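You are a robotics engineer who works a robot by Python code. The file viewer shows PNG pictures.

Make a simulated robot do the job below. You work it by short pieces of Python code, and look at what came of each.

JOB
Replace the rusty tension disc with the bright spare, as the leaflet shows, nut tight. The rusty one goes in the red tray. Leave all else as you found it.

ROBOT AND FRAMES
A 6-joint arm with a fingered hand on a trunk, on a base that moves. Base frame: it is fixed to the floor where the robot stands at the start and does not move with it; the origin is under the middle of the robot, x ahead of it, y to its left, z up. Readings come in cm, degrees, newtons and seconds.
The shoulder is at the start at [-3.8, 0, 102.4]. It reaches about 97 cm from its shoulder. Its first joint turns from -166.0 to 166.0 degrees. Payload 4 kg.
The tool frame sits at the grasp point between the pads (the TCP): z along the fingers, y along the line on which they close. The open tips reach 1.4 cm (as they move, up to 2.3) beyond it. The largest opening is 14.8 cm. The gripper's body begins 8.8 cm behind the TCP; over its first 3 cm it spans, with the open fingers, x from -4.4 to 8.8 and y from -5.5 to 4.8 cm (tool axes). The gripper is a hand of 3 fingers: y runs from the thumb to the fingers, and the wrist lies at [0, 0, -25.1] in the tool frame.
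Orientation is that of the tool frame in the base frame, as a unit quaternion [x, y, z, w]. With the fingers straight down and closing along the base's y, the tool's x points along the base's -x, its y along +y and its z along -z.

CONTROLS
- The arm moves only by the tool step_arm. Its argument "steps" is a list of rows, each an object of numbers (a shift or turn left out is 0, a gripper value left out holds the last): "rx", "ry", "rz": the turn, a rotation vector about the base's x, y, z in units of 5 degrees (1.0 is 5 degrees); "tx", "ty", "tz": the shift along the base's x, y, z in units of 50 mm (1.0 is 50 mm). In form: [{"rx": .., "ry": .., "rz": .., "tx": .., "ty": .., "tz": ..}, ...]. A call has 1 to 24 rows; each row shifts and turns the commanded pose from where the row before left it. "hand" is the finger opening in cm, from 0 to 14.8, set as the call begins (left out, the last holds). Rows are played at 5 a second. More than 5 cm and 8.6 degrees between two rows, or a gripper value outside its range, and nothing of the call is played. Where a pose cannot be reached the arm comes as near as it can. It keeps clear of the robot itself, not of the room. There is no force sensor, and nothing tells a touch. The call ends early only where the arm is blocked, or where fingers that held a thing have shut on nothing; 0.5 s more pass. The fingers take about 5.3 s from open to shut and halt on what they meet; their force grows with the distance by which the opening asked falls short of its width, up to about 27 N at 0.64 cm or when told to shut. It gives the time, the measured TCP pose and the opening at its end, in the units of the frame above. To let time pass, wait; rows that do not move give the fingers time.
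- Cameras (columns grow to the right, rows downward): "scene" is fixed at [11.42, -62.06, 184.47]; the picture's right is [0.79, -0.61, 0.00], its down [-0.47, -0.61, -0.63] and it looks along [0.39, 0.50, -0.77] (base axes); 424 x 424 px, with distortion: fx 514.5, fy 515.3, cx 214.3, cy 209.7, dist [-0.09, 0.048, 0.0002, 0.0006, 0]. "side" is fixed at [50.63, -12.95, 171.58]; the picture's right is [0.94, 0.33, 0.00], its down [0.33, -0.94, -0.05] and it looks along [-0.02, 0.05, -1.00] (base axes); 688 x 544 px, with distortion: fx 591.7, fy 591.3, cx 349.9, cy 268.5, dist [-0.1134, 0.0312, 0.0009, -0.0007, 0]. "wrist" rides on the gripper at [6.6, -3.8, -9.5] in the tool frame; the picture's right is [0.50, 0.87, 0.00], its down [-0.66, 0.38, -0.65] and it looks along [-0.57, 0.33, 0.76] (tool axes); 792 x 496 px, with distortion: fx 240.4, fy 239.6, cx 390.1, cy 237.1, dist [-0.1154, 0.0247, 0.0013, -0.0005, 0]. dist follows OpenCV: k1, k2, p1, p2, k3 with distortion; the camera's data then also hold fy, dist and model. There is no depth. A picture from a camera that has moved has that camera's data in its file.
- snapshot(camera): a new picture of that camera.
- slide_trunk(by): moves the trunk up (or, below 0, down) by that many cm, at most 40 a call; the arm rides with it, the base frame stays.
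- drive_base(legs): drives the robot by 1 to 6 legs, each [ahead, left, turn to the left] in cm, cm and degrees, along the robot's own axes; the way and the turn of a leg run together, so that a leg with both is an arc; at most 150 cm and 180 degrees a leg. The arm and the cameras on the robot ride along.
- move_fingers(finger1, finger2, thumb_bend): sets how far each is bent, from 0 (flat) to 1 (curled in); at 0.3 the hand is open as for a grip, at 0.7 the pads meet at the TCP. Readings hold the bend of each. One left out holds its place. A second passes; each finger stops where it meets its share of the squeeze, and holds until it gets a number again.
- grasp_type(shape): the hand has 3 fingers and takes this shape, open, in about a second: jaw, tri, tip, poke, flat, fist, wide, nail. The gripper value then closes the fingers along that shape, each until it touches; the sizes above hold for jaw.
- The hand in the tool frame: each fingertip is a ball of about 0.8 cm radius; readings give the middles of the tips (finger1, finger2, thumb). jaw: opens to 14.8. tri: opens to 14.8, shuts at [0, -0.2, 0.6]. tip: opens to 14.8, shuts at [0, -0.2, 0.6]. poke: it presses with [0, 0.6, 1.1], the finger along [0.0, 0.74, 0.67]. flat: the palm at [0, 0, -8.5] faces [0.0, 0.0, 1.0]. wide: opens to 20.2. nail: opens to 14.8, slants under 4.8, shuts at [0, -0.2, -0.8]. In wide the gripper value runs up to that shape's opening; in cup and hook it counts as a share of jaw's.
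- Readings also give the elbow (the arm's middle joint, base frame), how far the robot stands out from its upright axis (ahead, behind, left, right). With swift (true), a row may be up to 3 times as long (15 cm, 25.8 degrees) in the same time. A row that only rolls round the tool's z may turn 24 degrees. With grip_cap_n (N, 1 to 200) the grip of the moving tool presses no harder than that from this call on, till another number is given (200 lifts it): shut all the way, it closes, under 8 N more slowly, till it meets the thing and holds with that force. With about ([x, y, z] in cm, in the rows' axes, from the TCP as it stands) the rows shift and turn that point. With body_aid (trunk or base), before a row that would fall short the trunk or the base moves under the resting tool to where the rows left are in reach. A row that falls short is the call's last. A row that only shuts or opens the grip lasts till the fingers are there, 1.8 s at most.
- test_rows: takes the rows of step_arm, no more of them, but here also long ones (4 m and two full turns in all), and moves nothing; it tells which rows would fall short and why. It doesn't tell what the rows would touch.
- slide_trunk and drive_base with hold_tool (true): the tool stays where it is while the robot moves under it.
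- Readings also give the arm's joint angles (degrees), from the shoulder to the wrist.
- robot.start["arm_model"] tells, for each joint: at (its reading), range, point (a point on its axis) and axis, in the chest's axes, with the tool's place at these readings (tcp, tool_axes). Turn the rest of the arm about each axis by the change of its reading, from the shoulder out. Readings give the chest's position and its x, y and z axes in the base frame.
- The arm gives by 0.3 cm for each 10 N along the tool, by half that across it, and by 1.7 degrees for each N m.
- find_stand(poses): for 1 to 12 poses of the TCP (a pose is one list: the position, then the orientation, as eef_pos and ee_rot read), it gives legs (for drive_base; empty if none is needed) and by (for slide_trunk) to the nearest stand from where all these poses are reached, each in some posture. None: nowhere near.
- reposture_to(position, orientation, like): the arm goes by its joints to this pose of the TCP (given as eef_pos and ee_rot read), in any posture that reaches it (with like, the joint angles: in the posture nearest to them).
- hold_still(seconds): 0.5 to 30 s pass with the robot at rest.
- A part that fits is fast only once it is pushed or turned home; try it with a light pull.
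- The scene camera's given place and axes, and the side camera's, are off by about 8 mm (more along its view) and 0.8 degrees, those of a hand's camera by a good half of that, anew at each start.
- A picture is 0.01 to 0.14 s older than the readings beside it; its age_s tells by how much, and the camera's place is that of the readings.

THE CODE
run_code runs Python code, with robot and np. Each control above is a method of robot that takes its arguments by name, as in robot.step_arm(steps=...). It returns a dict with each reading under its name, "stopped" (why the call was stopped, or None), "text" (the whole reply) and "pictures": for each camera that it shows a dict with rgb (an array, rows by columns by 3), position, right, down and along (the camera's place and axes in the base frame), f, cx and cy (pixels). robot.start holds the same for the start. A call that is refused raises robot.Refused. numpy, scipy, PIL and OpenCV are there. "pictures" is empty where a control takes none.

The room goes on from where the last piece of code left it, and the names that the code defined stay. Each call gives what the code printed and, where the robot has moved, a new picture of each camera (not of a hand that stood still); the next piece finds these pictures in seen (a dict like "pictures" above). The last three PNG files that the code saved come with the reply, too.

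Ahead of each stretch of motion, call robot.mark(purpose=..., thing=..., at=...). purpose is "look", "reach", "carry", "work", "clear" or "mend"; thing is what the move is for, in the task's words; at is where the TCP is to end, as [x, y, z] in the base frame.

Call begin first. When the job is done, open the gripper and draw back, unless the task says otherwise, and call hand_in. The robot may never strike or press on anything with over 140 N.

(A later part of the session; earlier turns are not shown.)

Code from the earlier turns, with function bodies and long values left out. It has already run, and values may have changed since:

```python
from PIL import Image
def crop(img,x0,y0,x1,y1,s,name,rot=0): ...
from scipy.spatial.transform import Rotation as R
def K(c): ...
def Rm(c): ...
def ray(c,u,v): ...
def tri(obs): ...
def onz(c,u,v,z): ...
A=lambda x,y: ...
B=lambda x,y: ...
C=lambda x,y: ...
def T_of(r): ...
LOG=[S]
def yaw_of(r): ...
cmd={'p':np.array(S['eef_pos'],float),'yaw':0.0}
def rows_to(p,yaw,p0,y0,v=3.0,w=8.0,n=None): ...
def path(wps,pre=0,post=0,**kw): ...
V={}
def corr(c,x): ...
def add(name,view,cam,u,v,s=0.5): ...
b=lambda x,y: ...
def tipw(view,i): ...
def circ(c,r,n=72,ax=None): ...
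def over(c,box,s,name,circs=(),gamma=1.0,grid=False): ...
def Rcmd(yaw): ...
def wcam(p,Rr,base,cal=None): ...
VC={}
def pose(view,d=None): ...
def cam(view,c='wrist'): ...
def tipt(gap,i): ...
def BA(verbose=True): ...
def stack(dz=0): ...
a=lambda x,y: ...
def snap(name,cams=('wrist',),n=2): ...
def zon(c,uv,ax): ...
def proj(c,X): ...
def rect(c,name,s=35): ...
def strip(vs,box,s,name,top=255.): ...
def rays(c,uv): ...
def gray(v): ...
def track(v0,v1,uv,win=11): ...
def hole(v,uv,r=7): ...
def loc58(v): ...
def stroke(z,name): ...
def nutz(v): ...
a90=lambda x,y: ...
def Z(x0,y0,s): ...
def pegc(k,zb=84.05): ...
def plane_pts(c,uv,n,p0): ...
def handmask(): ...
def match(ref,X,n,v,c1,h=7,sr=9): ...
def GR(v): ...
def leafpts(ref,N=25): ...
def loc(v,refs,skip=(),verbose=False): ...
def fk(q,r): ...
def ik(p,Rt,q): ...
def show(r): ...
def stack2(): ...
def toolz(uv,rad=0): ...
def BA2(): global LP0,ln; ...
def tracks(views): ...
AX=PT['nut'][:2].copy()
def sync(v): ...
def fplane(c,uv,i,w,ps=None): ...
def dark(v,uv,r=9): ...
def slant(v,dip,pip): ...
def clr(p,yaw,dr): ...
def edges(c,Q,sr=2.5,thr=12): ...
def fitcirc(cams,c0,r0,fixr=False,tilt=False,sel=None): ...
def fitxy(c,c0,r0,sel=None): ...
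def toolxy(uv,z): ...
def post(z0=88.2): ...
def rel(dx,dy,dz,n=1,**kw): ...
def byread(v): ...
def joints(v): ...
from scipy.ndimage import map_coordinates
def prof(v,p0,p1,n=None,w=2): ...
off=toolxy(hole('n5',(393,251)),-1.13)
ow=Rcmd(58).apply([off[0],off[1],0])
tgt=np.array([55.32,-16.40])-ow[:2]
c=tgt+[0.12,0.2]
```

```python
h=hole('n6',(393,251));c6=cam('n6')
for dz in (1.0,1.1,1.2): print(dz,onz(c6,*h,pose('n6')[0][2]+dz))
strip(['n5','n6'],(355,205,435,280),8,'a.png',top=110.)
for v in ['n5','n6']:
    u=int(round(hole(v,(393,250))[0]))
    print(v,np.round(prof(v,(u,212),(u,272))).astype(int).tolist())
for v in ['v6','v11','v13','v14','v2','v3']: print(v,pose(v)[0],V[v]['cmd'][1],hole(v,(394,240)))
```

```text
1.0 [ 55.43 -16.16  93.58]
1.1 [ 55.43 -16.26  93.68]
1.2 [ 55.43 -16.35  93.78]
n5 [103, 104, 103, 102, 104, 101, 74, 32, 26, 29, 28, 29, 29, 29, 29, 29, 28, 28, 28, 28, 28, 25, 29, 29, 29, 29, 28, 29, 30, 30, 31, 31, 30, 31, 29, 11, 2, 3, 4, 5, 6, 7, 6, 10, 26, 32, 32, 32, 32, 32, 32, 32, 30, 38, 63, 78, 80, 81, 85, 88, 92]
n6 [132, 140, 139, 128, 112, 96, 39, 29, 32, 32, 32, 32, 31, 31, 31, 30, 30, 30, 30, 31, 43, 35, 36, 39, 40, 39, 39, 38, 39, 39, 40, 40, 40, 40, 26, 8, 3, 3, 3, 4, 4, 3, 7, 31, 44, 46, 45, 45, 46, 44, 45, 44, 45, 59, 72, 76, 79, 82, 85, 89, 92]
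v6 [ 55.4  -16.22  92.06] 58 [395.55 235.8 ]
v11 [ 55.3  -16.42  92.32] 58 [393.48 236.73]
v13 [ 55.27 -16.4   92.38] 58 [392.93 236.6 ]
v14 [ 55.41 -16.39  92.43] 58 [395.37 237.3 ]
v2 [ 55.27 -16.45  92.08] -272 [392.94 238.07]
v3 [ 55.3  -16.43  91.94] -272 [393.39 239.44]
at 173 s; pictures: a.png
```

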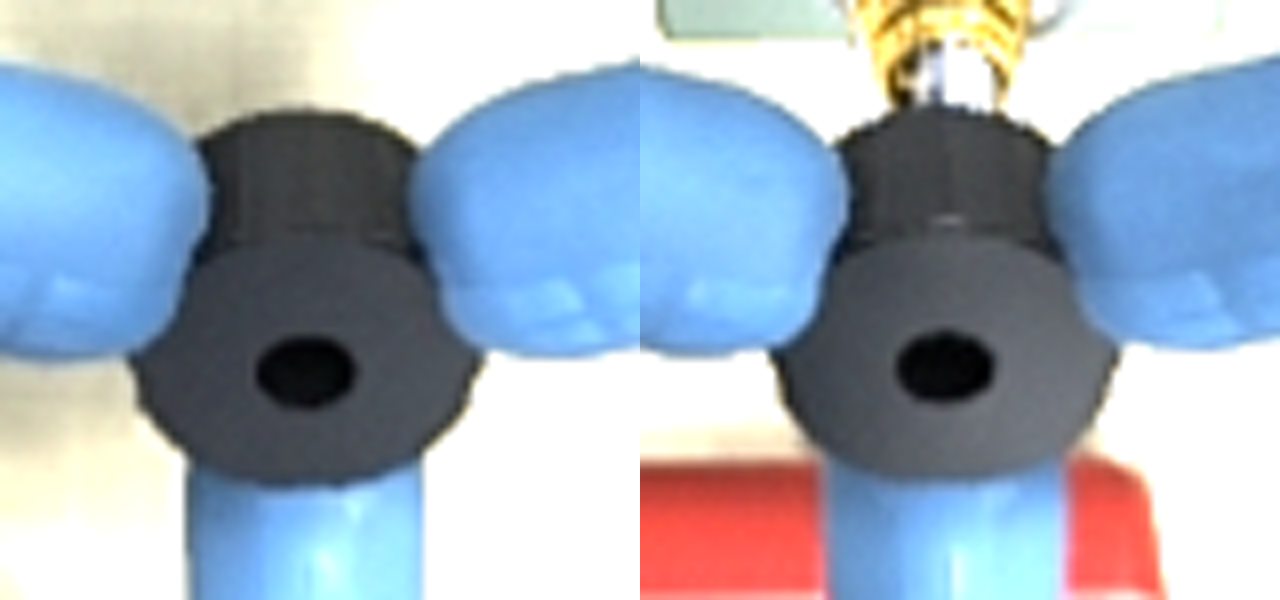

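```python
sync('n6')
r=rel(-0.12,-0.16,-0.55,n=2)
snap('n7');loc('n7',['v6','v2']);h=hole('n7',(393,251));print(h)
for dz in (1.0,1.1,1.2): print(dz,onz(cam('n7'),*h,pose('n7')[0][2]+dz))
over(cam('n7'),(340,150,450,290),7,'b.png',post(),gamma=.7)
```

```text
# 104 t 174.1 pos [55.2, -16.41, 91.83] cmd [ 55.22 -16.51  92.03] yaw 58.6/58.0 zax [ 0.11 -0.2 ] gap 1.95 stop None
   tips [[1.38, 0.75, -0.89], [-1.38, 0.64, -0.96], [0.02, -1.79, -0.85]] J [16.0, 31.9, 0.0, 71.7, 3.0, 66.0, -165.4] chest [-6.68, -0.57, 102.95]
n7 true [ 55.2  -16.53  91.94] dev [-0.02 -0.02 -0.09 -0.19  0.01  0.67] n 48 36 med 0.06 sd [0.01 0.01 0.02]
[392.61 250.41]
1.0 [ 55.29 -16.35  92.94]
1.1 [ 55.29 -16.44  93.04]
1.2 [ 55.29 -16.54  93.14]
at 174 s; pictures: scene, wrist, side, b.png
```

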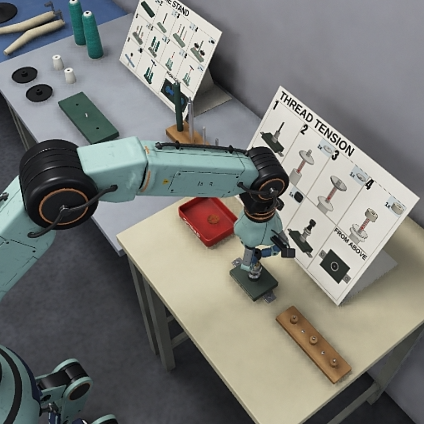

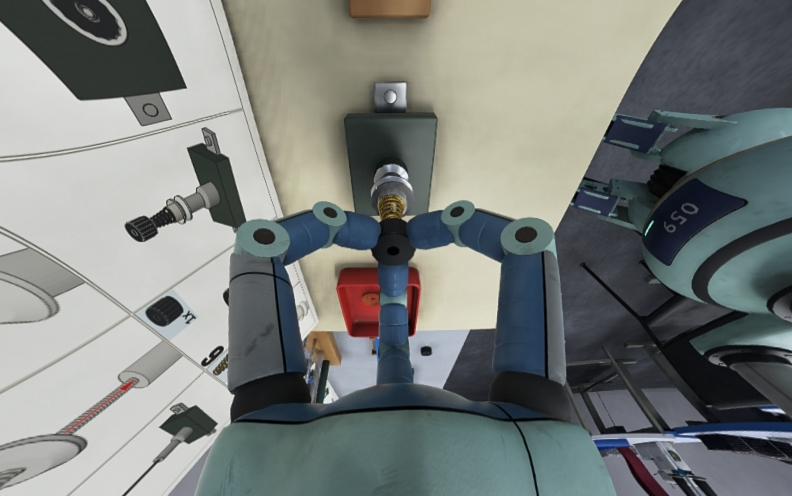

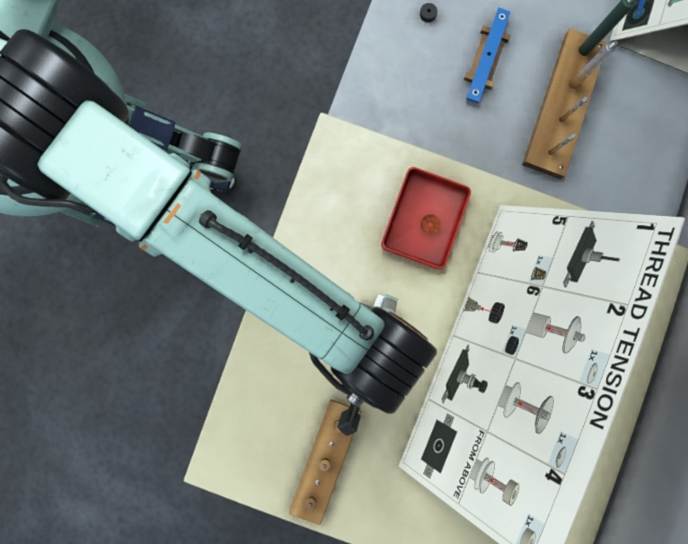

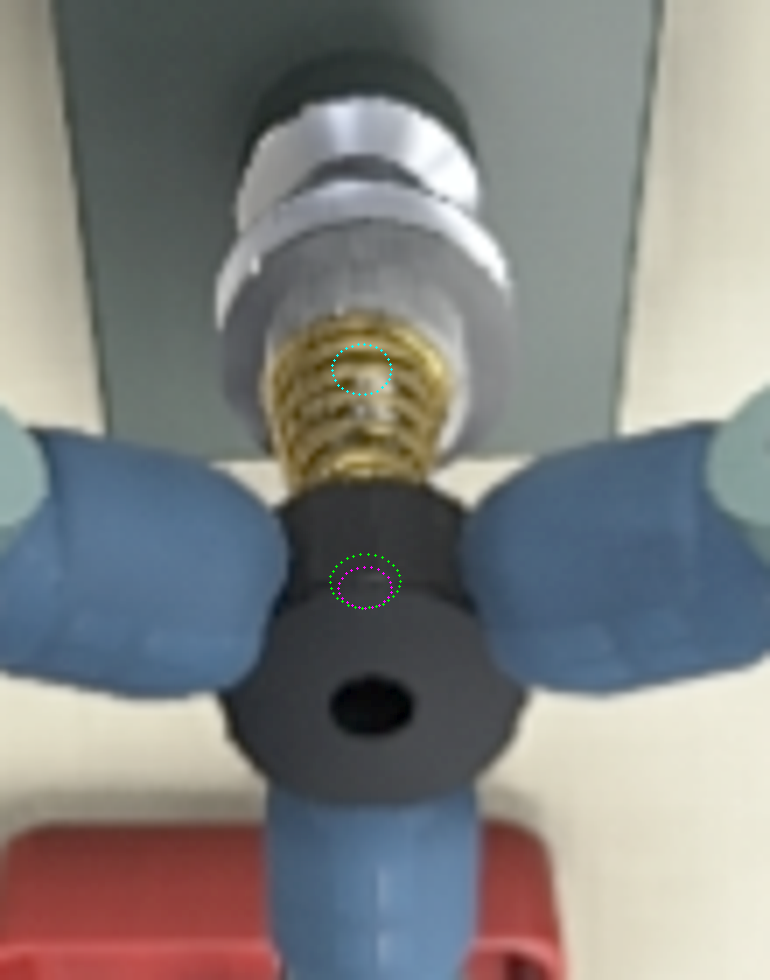

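```python
sync('n7')
p=cmd['p'].copy()
r=path([{'p':p+[0.035,0.04,-0.1],'n':1},{'p':p+[0.04,0.045,-0.5],'n':3}],post=1)
snap('n8');loc('n8',['v6','v2']);h=hole('n8',(393,251));print(h)
print(zon(cam('n8'),h,(55.32,-16.40)))
over(cam('n8'),(340,150,450,290),7,'b.png',post(),gamma=.7)
strip(['n7','n8'],(355,205,435,280),8,'a.png',top=110.)
```

```text
# 105 t 175.2 pos [55.28, -16.35, 91.35] cmd [ 55.24 -16.48  91.44] yaw 58.6/58.0 zax [ 0.11 -0.2 ] gap 1.94 stop None
   tips [[1.38, 0.75, -0.89], [-1.38, 0.64, -0.96], [0.02, -1.79, -0.85]] J [15.9, 32.2, 0.0, 72.1, 3.0, 65.4, -165.3] chest [-6.67, -0.54, 102.95]
n8 true [ 55.21 -16.44  91.5 ] dev [-0.04  0.05  0.06 -0.15  0.01  0.68] n 48 36 med 0.05 sd [0.01 0.01 0.02]
[392.52 251.08]
[ 55.3 -16.4  92.7]
at 175 s; pictures: scene, wrist, side, b.png, a.png
```

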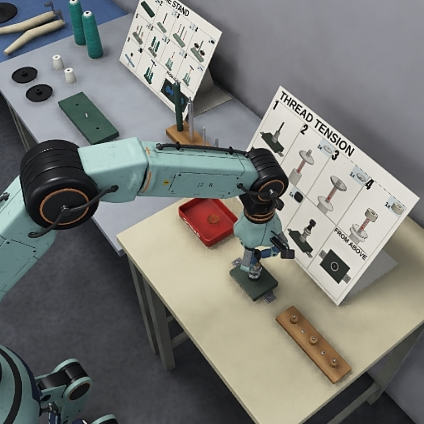

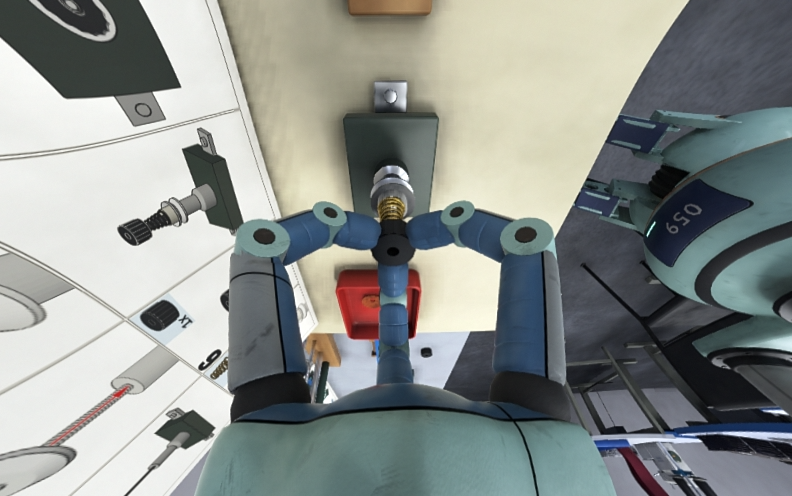

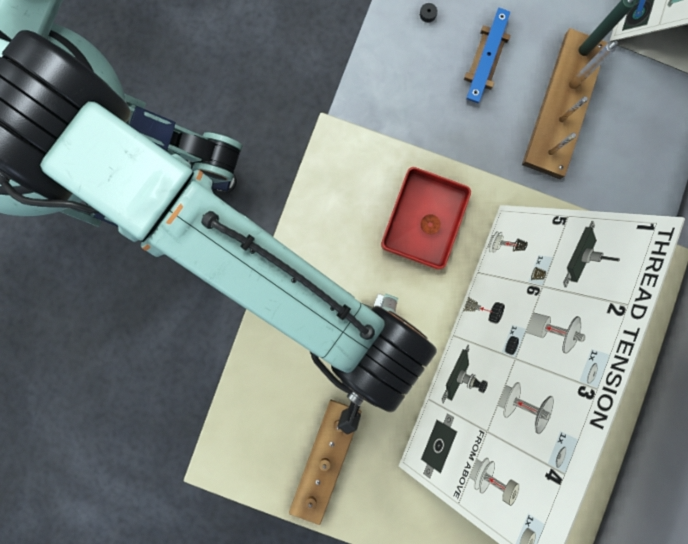

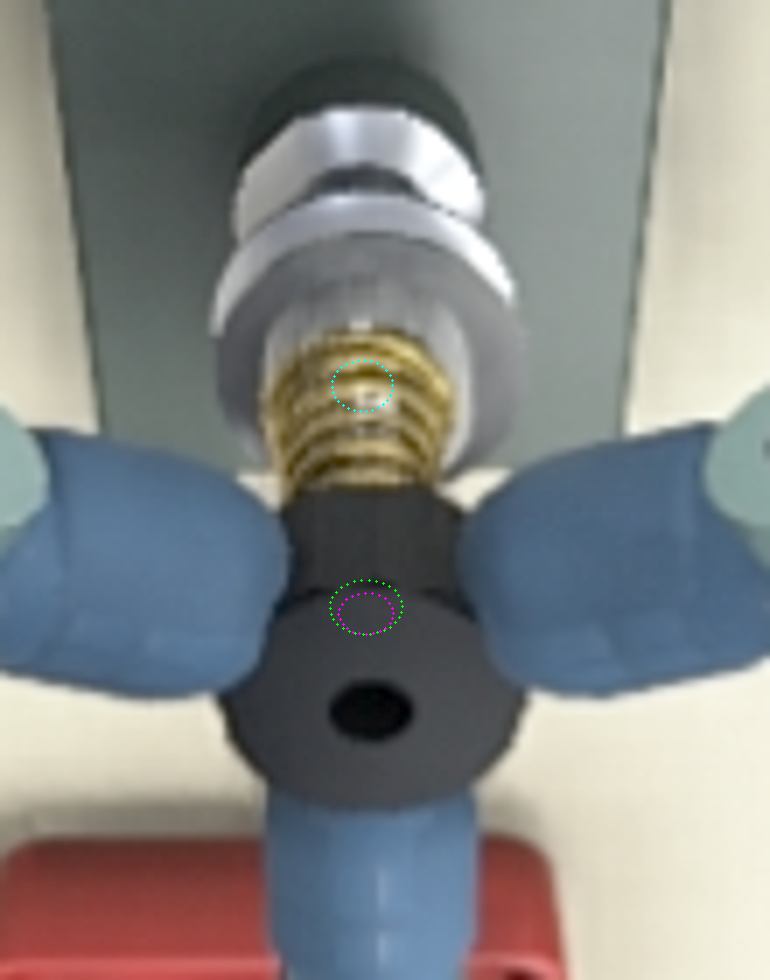

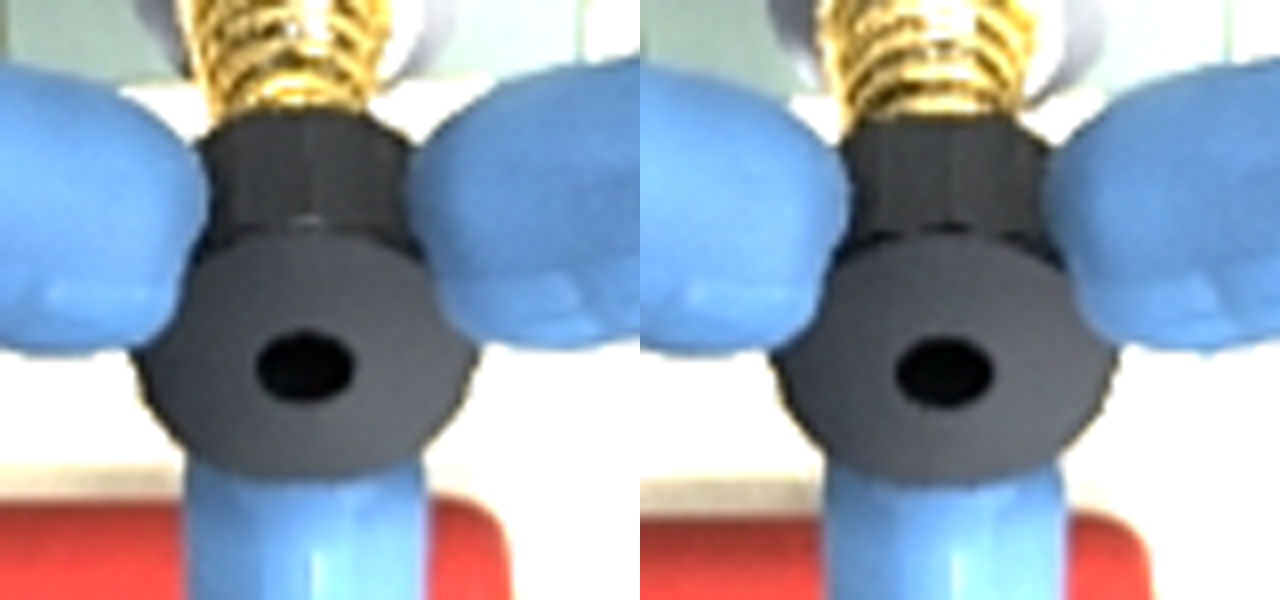

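```python
for v in ['v1','v2','v3','v4','v5','v6','v7','v8','v9','v10','v11','v12','v13','v14','v15']:
    try:
        c=cam(v);u=proj(c,np.array([[*AX,92.4]]))[0];h=hole(v,u)
        i=[k for k,q in enumerate(LOG) if q is V[v]['r']]
        print(v,i,v in VC,'cmd',V[v]['cmd'],'true',pose(v)[0],'gap',V[v]['r']['finger_gap'],'top',zon(c,h,(55.32,-16.40)),'h',h)
    except Exception as e: print(v,e)
```

```text
v1 [3] True cmd (array([ 56.3, -17. ,  97. ]), -260.0) true [ 56.36 -16.93  97.01] gap 4.99 top [ 55.33 -16.39  92.24] h [398.79 205.03]
v2 [4] True cmd (array([ 55.25, -16.39,  92.05]), -272) true [ 55.27 -16.45  92.08] gap 3.56 top [ 55.31 -16.41  92.25] h [392.94 238.07]
v3 [5] True cmd (array([ 55.28, -16.34,  92.05]), -272) true [ 55.3  -16.43  91.94] gap 2.59 top [ 55.32 -16.4   92.24] h [393.39 239.44]
v4 [6] True cmd (array([ 55.28, -16.34,  92.05]), -162) true [ 55.14 -16.42  91.96] gap 2.63 top [ 55.31 -16.39  92.21] h [395.7 236.8]
v5 [7] True cmd (array([ 55.28, -16.34,  92.05]), -52) true [ 55.44 -16.49  92.06] gap 2.53 top [ 55.33 -16.36  92.32] h [395.38 236.71]
v6 [8] True cmd (array([ 55.28, -16.34,  92.05]), 58) true [ 55.4  -16.22  92.06] gap 2.62 top [ 55.3  -16.4   92.28] h [395.55 235.8 ]
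v7 [9] True cmd (array([ 55.28, -16.34,  92.35]), 58) true [ 55.31 -16.21  92.09] gap 2.58 top [ 55.22 -16.4   92.31] h [395.48 235.77]
v8 [11] False cmd (array([ 55.28, -16.3 ,  92.15]), -272) true [ 55.28 -16.3   92.15] gap 3.51 top [ 55.31 -16.41  92.33] h [394.37 236.42]
v9 [12] False cmd (array([ 55.28, -16.3 ,  92.15]), -272) true [ 55.28 -16.3   92.15] gap 2.25 top [ 55.34 -16.39  92.44] h [393.85 237.73]
v10 [13] False cmd (array([ 55.28, -16.3 ,  92.4 ]), -107) true [ 55.28 -16.3   92.4 ] gap 2.17 top [ 55.29 -16.41  92.48] h [393.65 238.09]
v11 [14] True cmd (array([ 55.28, -16.3 ,  92.5 ]), 58) true [ 55.3  -16.42  92.32] gap 2.13 top [ 55.32 -16.4   92.38] h [393.48 236.73]
v12 [15] True cmd (array([ 55.28, -16.3 ,  92.8 ]), 58) true [ 55.2  -16.39  92.37] gap 2.09 top [ 55.22 -16.4   92.41] h [393.5  236.06]
v13 [19] True cmd (array([ 55.28, -16.3 ,  92.77]), 58) true [ 55.27 -16.4   92.38] gap 2.04 top [ 55.32 -16.4   92.46] h [392.93 236.6 ]
v14 [23] True cmd (array([ 55.28, -16.3 ,  92.86]), 58) true [ 55.41 -16.39  92.43] gap 1.93 top [ 55.33 -16.4   92.57] h [395.37 237.3 ]
v15 [27] True cmd (array([ 55.28, -16.3 ,  92.96]), 58) true [ 55.07 -16.37  93.07] gap 2.11 top [ 55.45 -16.41  91.72] h [387.05 220.99]
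at 175 s; pictures: none, as the robot has not moved
```

```python
robot.mark(purpose='work',thing='nut',at=[55.3,-16.4,91.2])
sync('n8')
ab=np.array([55.32,-16.40])-cmd['p'][:2];print(ab)
rows=[{'tz':-0.15/5,'rz':-5/5}]+[{'rz':-10/5,'tz':-0.03/5}]+[{'rz':-15/5,'tz':-0.1/21/5} for _ in range(21)]
r=robot.step_arm(steps=rows,about=[float(ab[0]),float(ab[1]),0.0],swift=True)
cmd['yaw']=-272;cmd['p']=np.r_[np.array([55.32,-16.40])-R.from_euler('z',-330,degrees=True).apply([*ab,0])[:2],cmd['p'][2]-0.28]
LOG.append(r);show(r)
snap('n9');loc('n9',['v2','v3']);h=hole('n9',(393,251));print(h)
print(zon(cam('n9'),h,(55.32,-16.40)))
over(cam('n9'),(340,150,450,290),7,'b.png',post(),gamma=.7)
strip(['n8','n9'],(355,205,435,280),8,'a.png',top=110.)
```

```text
[0.11 0.04]
# 106 t 180.2 pos [55.16, -16.55, 91.18] cmd [ 55.24 -16.49  91.22] yaw 88.2/-272.0 zax [ 0.16 -0.  ] gap 1.95 stop None
   tips [[1.38, 0.75, -0.89], [-1.59, 0.7, -0.91], [0.02, -1.79, -0.85]] J [15.9, 32.2, 0.0, 72.5, 3.2, 64.8, 164.8] chest [-6.71, -0.55, 102.95]
n9 true [ 55.23 -16.44  91.26] dev [-0.01  0.04  0.04 -0.18 -0.17  0.7 ] n 62 48 med 0.16 sd [0.01 0.01 0.02]
[392.6 251.5]
[ 55.31 -16.41  92.54]
at 180 s; pictures: scene, wrist, side, b.png, a.png
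```

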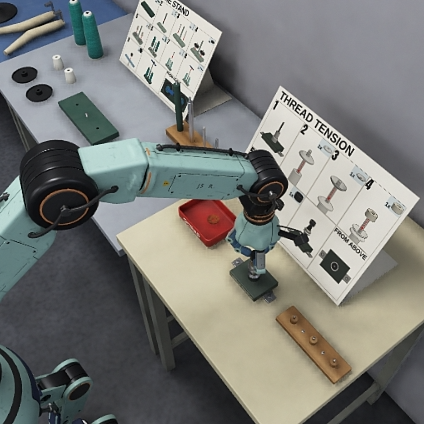

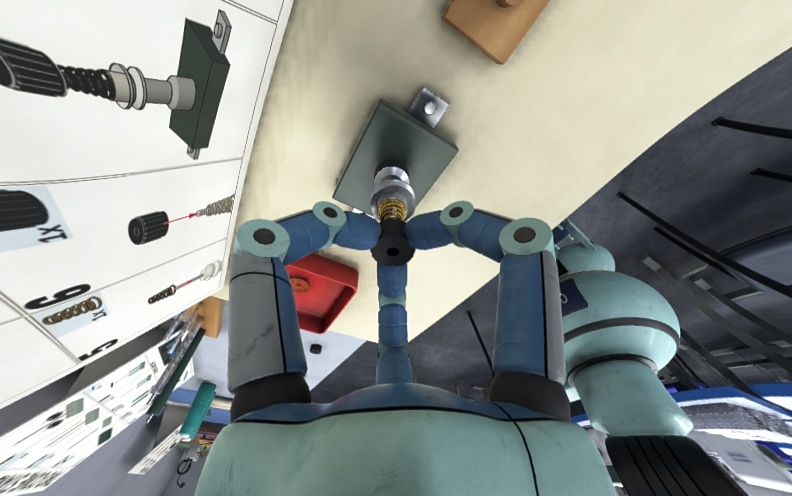

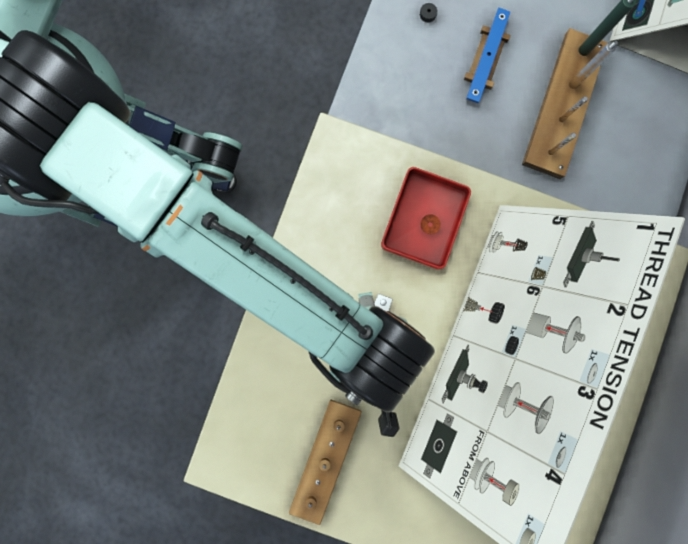

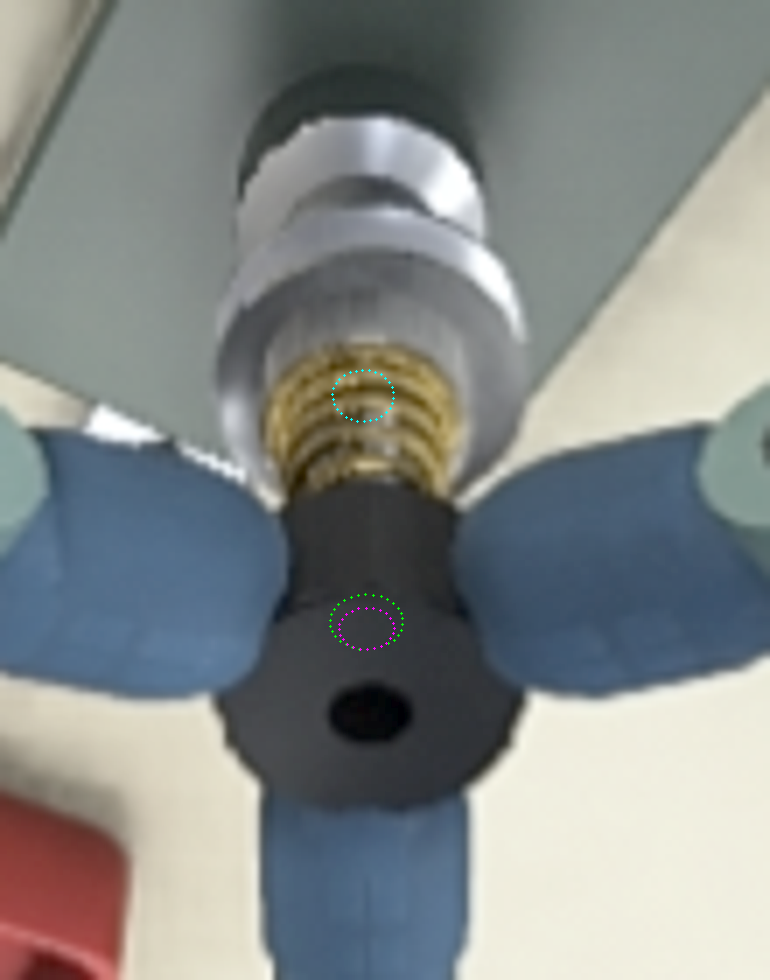

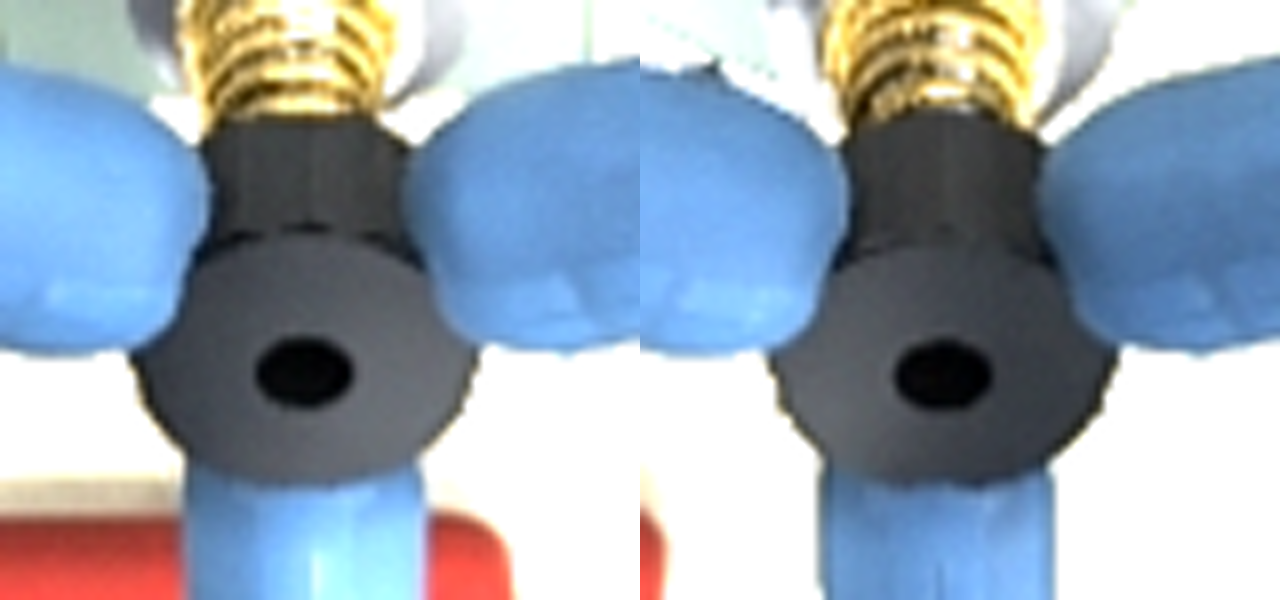

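```python
sync('n9')
r=rel(0,0,0.3,n=2)
snap('n10');loc('n10',['v2','v3']);h=hole('n10',(393,250));print(h)
print(zon(cam('n10'),h,(55.32,-16.40)))
strip(['n9','n10'],(355,185,435,280),8,'a.png',top=140.)
```

```text
# 107 t 180.9 pos [55.19, -16.45, 91.2] cmd [ 55.23 -16.44  91.56] yaw 87.9/-272.0 zax [-0.   -0.16] gap 1.91 stop None
   tips [[1.38, 0.75, -0.89], [-1.59, 0.7, -0.91], [0.02, -1.79, -0.85]] J [16.0, 32.3, 0.0, 72.2, 3.2, 65.1, 165.0] chest [-6.69, -0.54, 102.95]
n10 true [ 55.23 -16.43  91.31] dev [-0.    0.01 -0.25 -0.19 -0.1   0.22] n 63 49 med 0.14 sd [0.01 0.01 0.02]
[392.75 250.74]
[ 55.31 -16.41  92.54]
at 181 s; pictures: scene, wrist, side, a.png
```

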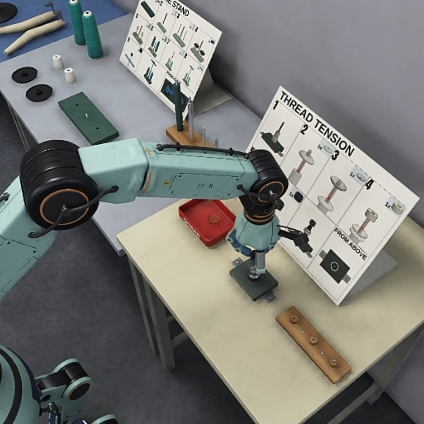

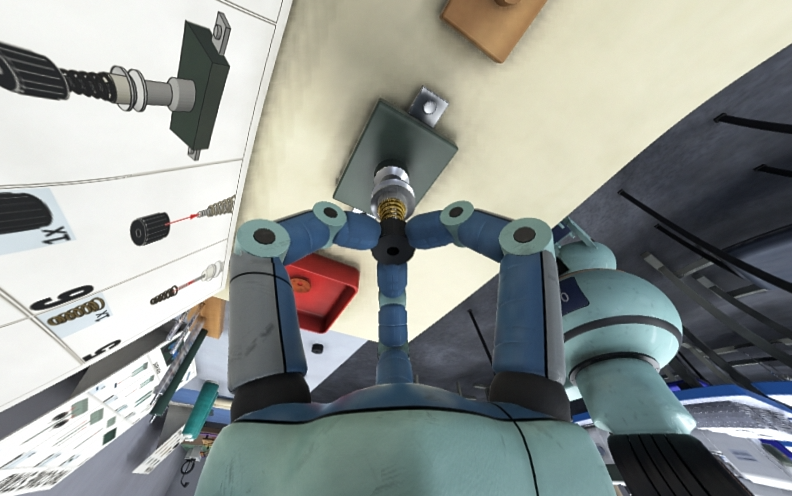

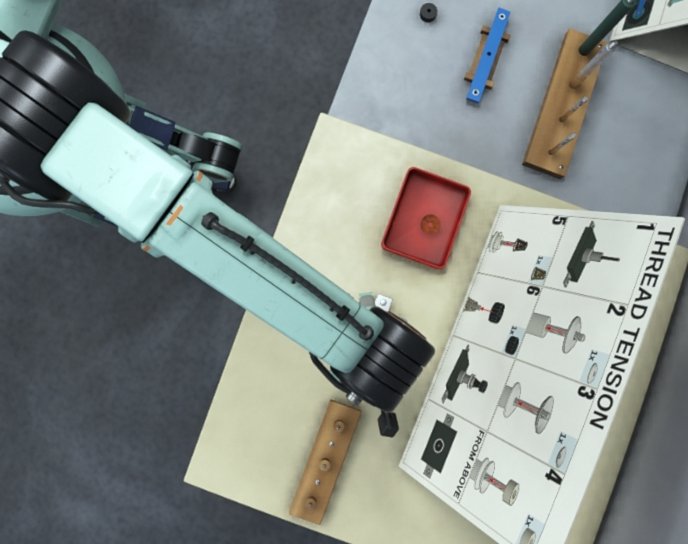

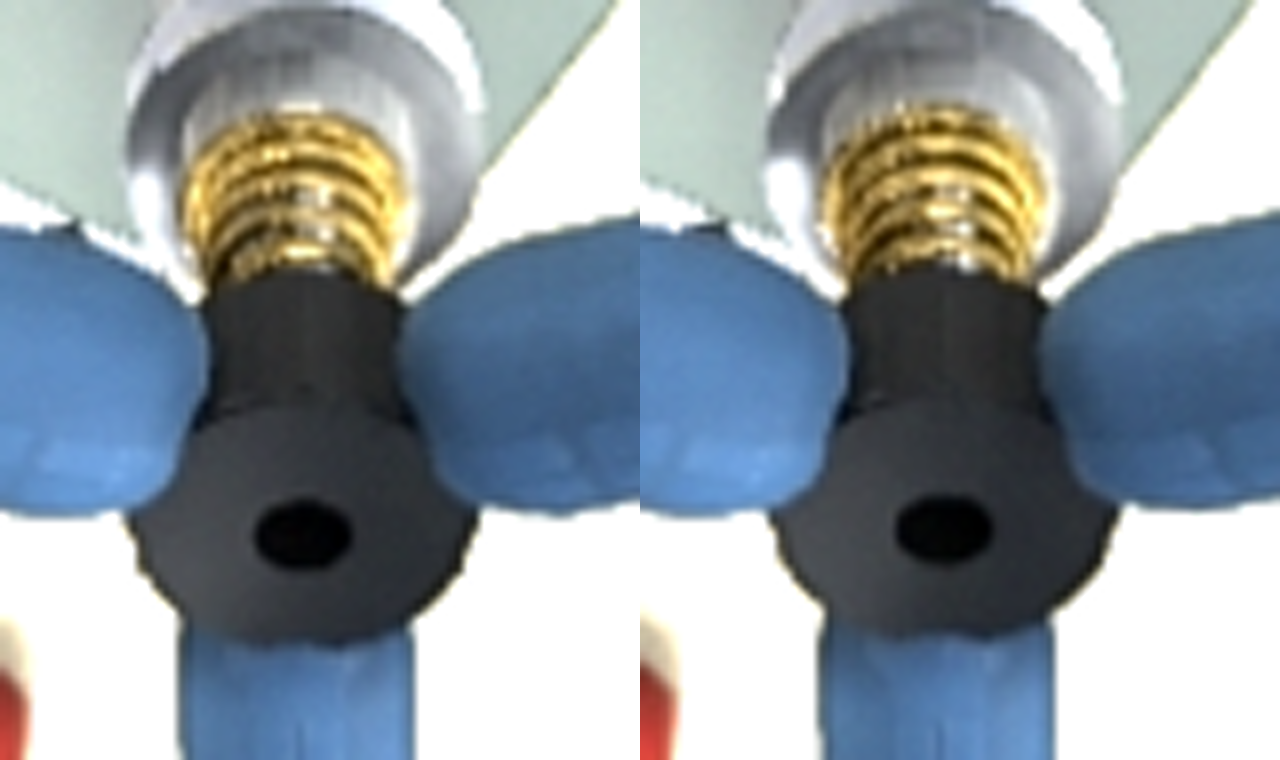

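```python
robot.mark(purpose='work',thing='nut',at=[55.3,-16.4,91.35])
cmd['p']=np.array([55.26,-16.49,91.5])
path([{'p':[55.32,-16.39,91.44],'n':2}],post=2,hand=3.5)
path([{'yaw':58,'w':23}])
snap('n11');loc('n11',['v6','v2']);h=hole('n11',(394,249));print(h)
print(zon(cam('n11'),h,(55.32,-16.40)))
strip(['n10','n11'],(355,185,435,280),8,'a.png',top=140.)
```

```text
# 108 t 182.6 pos [55.28, -16.4, 91.44] cmd [ 55.32 -16.39  91.44] yaw 88.1/-272.0 zax [ 0.08 -0.08] gap 3.42 stop None
   tips [[2.08, 1.36, -0.82], [-2.14, 1.3, -0.86], [0.0, -2.58, -0.87]] J [16.0, 32.2, 0.0, 71.9, 3.1, 65.4, 164.8] chest [-6.68, -0.57, 102.95]
# 109 t 186.2 pos [55.08, -16.31, 91.29] cmd [ 55.32 -16.39  91.44] yaw 58.2/58.0 zax [-0.41  0.03] gap 3.42 stop None
   tips [[2.08, 1.36, -0.82], [-2.14, 1.3, -0.86], [0.0, -2.58, -0.87]] J [15.9, 32.4, 0.0, 71.6, 3.1, 65.9, -165.1] chest [-6.68, -0.57, 102.95]
n11 true [ 55.24 -16.43  91.54] dev [-0.08 -0.04  0.1   0.07  0.36  0.46] n 48 36 med 0.06 sd [0.01 0.01 0.02]
[392.88 247.91]
[ 55.32 -16.4   92.5 ]
at 186 s; pictures: scene, wrist, side, a.png
```

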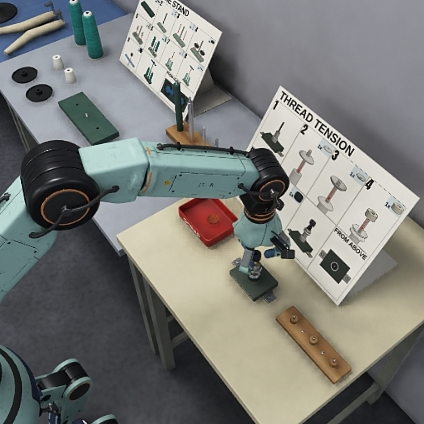

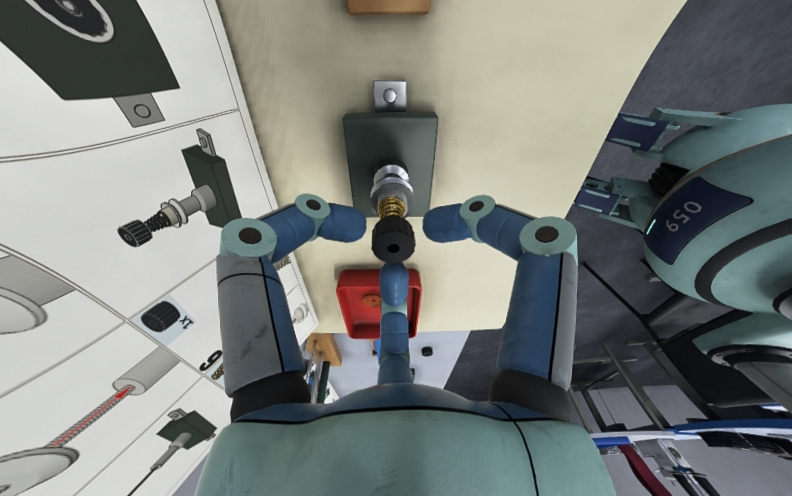

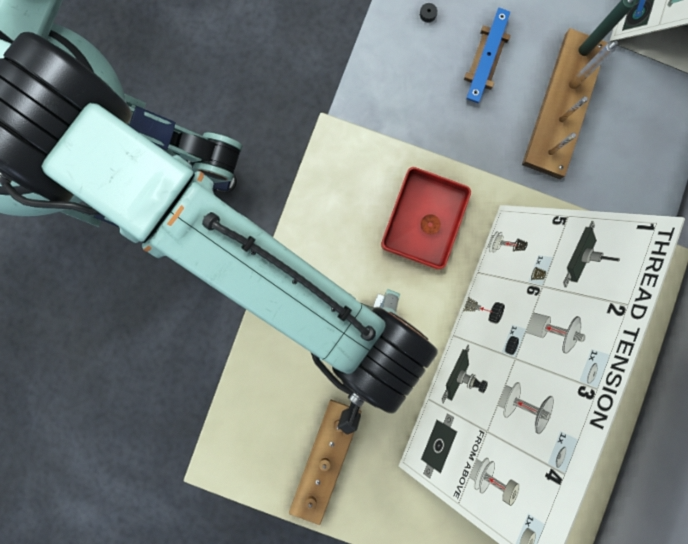

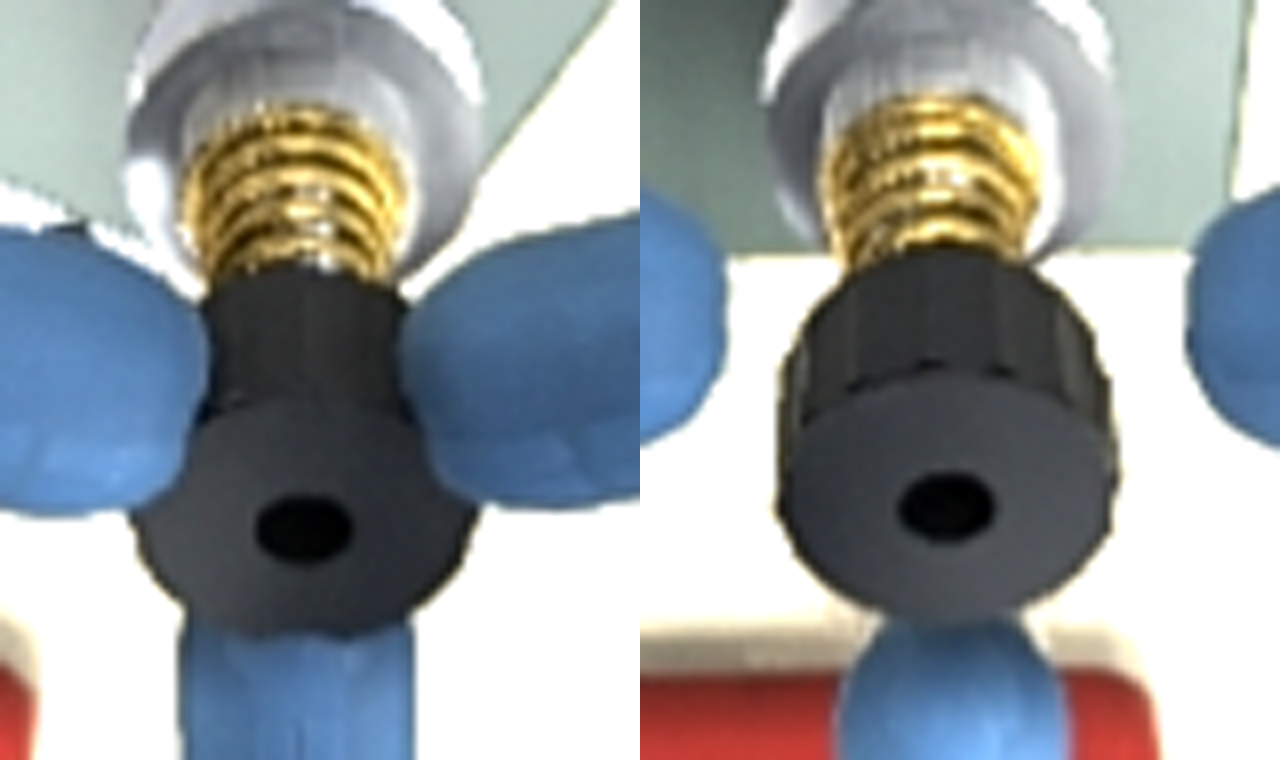

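```python
def nut_top(name,refs,uv=(394,250)):
    snap(name);loc(name,refs);h=hole(name,uv);print('  hole',h,'top',zon(cam(name),h,(55.32,-16.40)))
XY=[55.36,-16.37]
path([{'p':[*XY,91.35]}],post=4,hand=1.5,grip_cap_n=14)
nut_top('n12',['v6','v2'])
path([{'p':[*XY,91.29],'yaw':50},{'yaw':-264,'w':20},{'p':[*XY,91.26],'yaw':-272}])
nut_top('n13',['v2','v3'])
strip(['n12','n13'],(355,185,435,280),8,'a.png',top=140.)
```

```text
# 110 t 187.7 pos [55.25, -16.2, 91.17] cmd [ 55.36 -16.37  91.35] yaw 58.2/58.0 zax [-0.41  0.03] gap 1.9 stop None
   tips [[1.45, 0.77, -0.87], [-1.39, 0.84, -0.85], [0.0, -1.63, -0.86]] J [15.9, 32.5, 0.0, 71.7, 3.2, 65.8, -165.2] chest [-6.68, -0.57, 102.95]
n12 true [ 55.22 -16.44  91.38] dev [-0.14 -0.07  0.03  0.09  0.35  0.46] n 48 36 med 0.07 sd [0.01 0.01 0.02]
  hole [392.63 250.18] top [ 55.32 -16.4   92.5 ]
# 111 t 191.7 pos [55.3, -16.36, 91.12] cmd [ 55.36 -16.37  91.26] yaw 88.3/-272.0 zax [-0.24  0.08] gap 1.83 stop None
   tips [[1.45, 0.77, -0.87], [-1.39, 0.84, -0.85], [0.0, -1.63, -0.86]] J [15.9, 32.5, 0.0, 71.8, 3.2, 65.5, 164.8] chest [-6.72, -0.57, 102.95]
n13 true [ 55.28 -16.44  91.28] dev [-0.08 -0.07  0.02 -0.01  0.13  1.01] n 61 47 med 0.16 sd [0.01 0.01 0.02]
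  hole [393.43 250.31] top [ 55.31 -16.41  92.44]
at 192 s; pictures: scene, wrist, side, a.png
```

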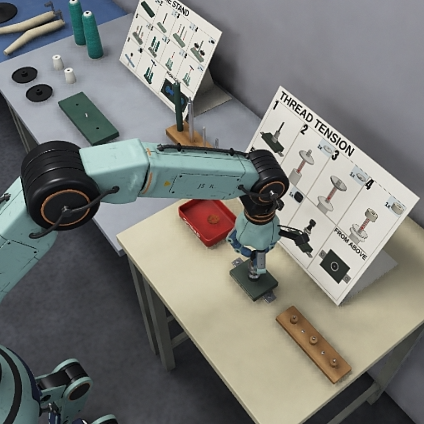

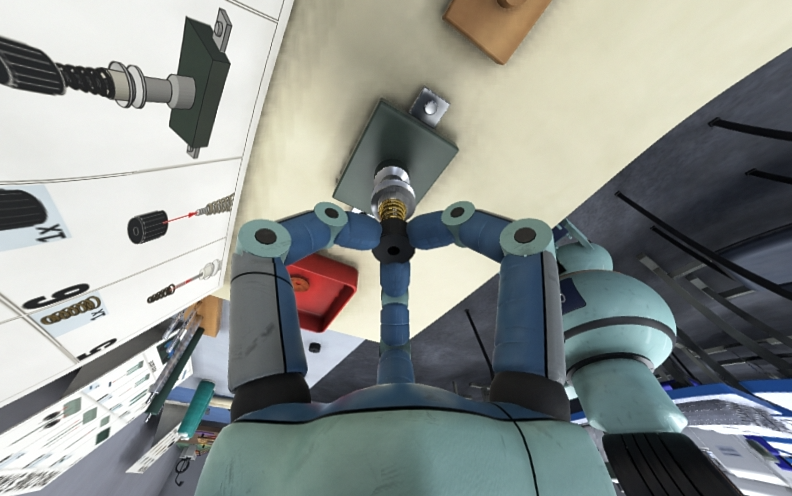

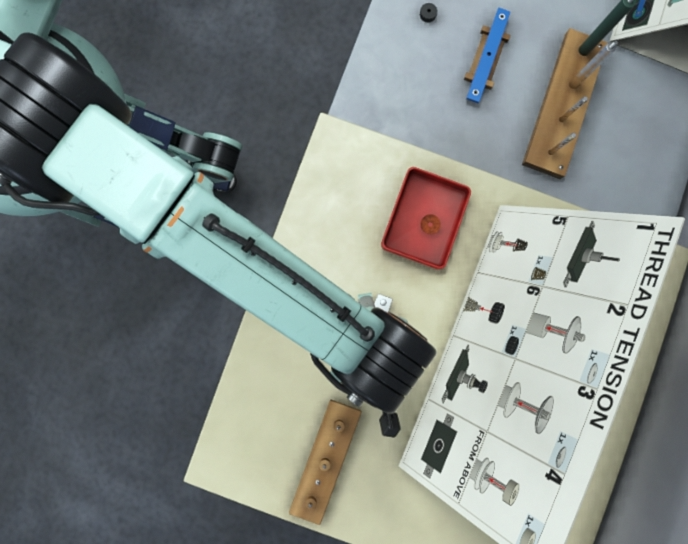

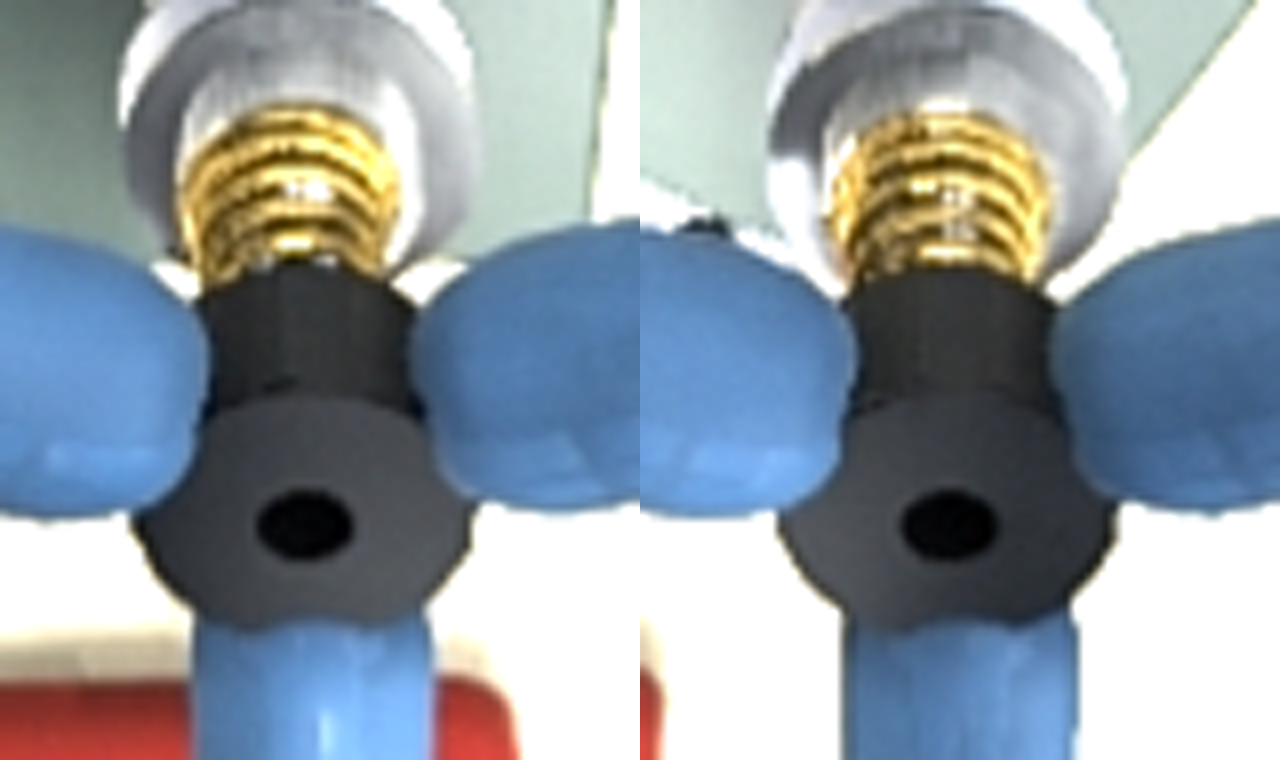

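```python
def tighten(z,name,cap=14,hand=1.5):
    robot.mark(purpose='work',thing='nut',at=[55.3,-16.4,z-.09])
    path([{'p':[*XY,z]}],post=2,hand=3.5)
    path([{'yaw':58,'w':23}])
    nut_top(name+'o',['v6','v2'])
    path([],post=4,hand=hand,grip_cap_n=cap)
    snap(name+'c')
    path([{'p':[*XY,z-.05],'yaw':50},{'yaw':-264,'w':20},{'p':[*XY,z-.09],'yaw':-272}])
    nut_top(name,['v2','v3'])
    strip([name+'o',name+'c',name],(355,185,435,280),6,'a.png',top=140.)
tighten(91.27,'n14')
```

```text
# 112 t 193.2 pos [55.34, -16.37, 91.25] cmd [ 55.36 -16.37  91.27] yaw 88.5/-272.0 zax [-0.24 -0.08] gap 3.25 stop None
   tips [[2.23, 1.32, -0.78], [-2.17, 1.3, -0.81], [0.0, -2.52, -0.72]] J [15.9, 32.6, 0.0, 71.5, 3.1, 65.7, 164.6] chest [-6.68, -0.57, 102.95]
# 113 t 196.7 pos [55.31, -16.36, 90.98] cmd [ 55.36 -16.37  91.27] yaw 58.3/58.0 zax [-0.16  0.04] gap 3.25 stop None
   tips [[2.23, 1.32, -0.78], [-2.17, 1.3, -0.81], [0.0, -2.52, -0.72]] J [15.9, 32.8, 0.0, 71.3, 3.1, 65.9, -165.2] chest [-6.68, -0.57, 102.95]
n14o true [ 55.37 -16.45  91.27] dev [ 0.01 -0.08  0.    0.03  0.29  0.53] n 48 36 med 0.05 sd [0.01 0.01 0.02]
  hole [395.66 250.23] top [ 55.3 -16.4  92.4]
# 114 t 198.2 pos [55.26, -16.37, 90.95] cmd [ 55.36 -16.37  91.27] yaw 58.2/58.0 zax [-0.31  0.09] gap 1.92 stop None
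   tips [[1.4, 0.79, -0.93], [-1.36, 0.79, -0.92], [-0.01, -1.62, -0.9]] J [15.9, 32.7, 0.0, 71.5, 3.1, 65.7, -165.0] chest [-6.68, -0.57, 102.95]
# 115 t 202.3 pos [55.41, -16.38, 90.98] cmd [ 55.36 -16.37  91.18] yaw 88.2/-272.0 zax [-0.24 -0.08] gap 1.92 stop None
   tips [[1.4, 0.79, -0.93], [-1.36, 0.79, -0.92], [-0.03, -1.72, -1.0]] J [15.8, 32.7, 0.0, 71.7, 3.0, 65.4, 165.0] chest [-6.67, -0.59, 102.96]
n14 true [ 55.39 -16.43  91.17] dev [ 0.03 -0.06 -0.01 -0.14  0.21  0.29] n 63 49 med 0.17 sd [0.01 0.01 0.02]
  hole [395.56 251.21] top [ 55.31 -16.41  92.36]
at 202 s; pictures: scene, wrist, side, a.png
```

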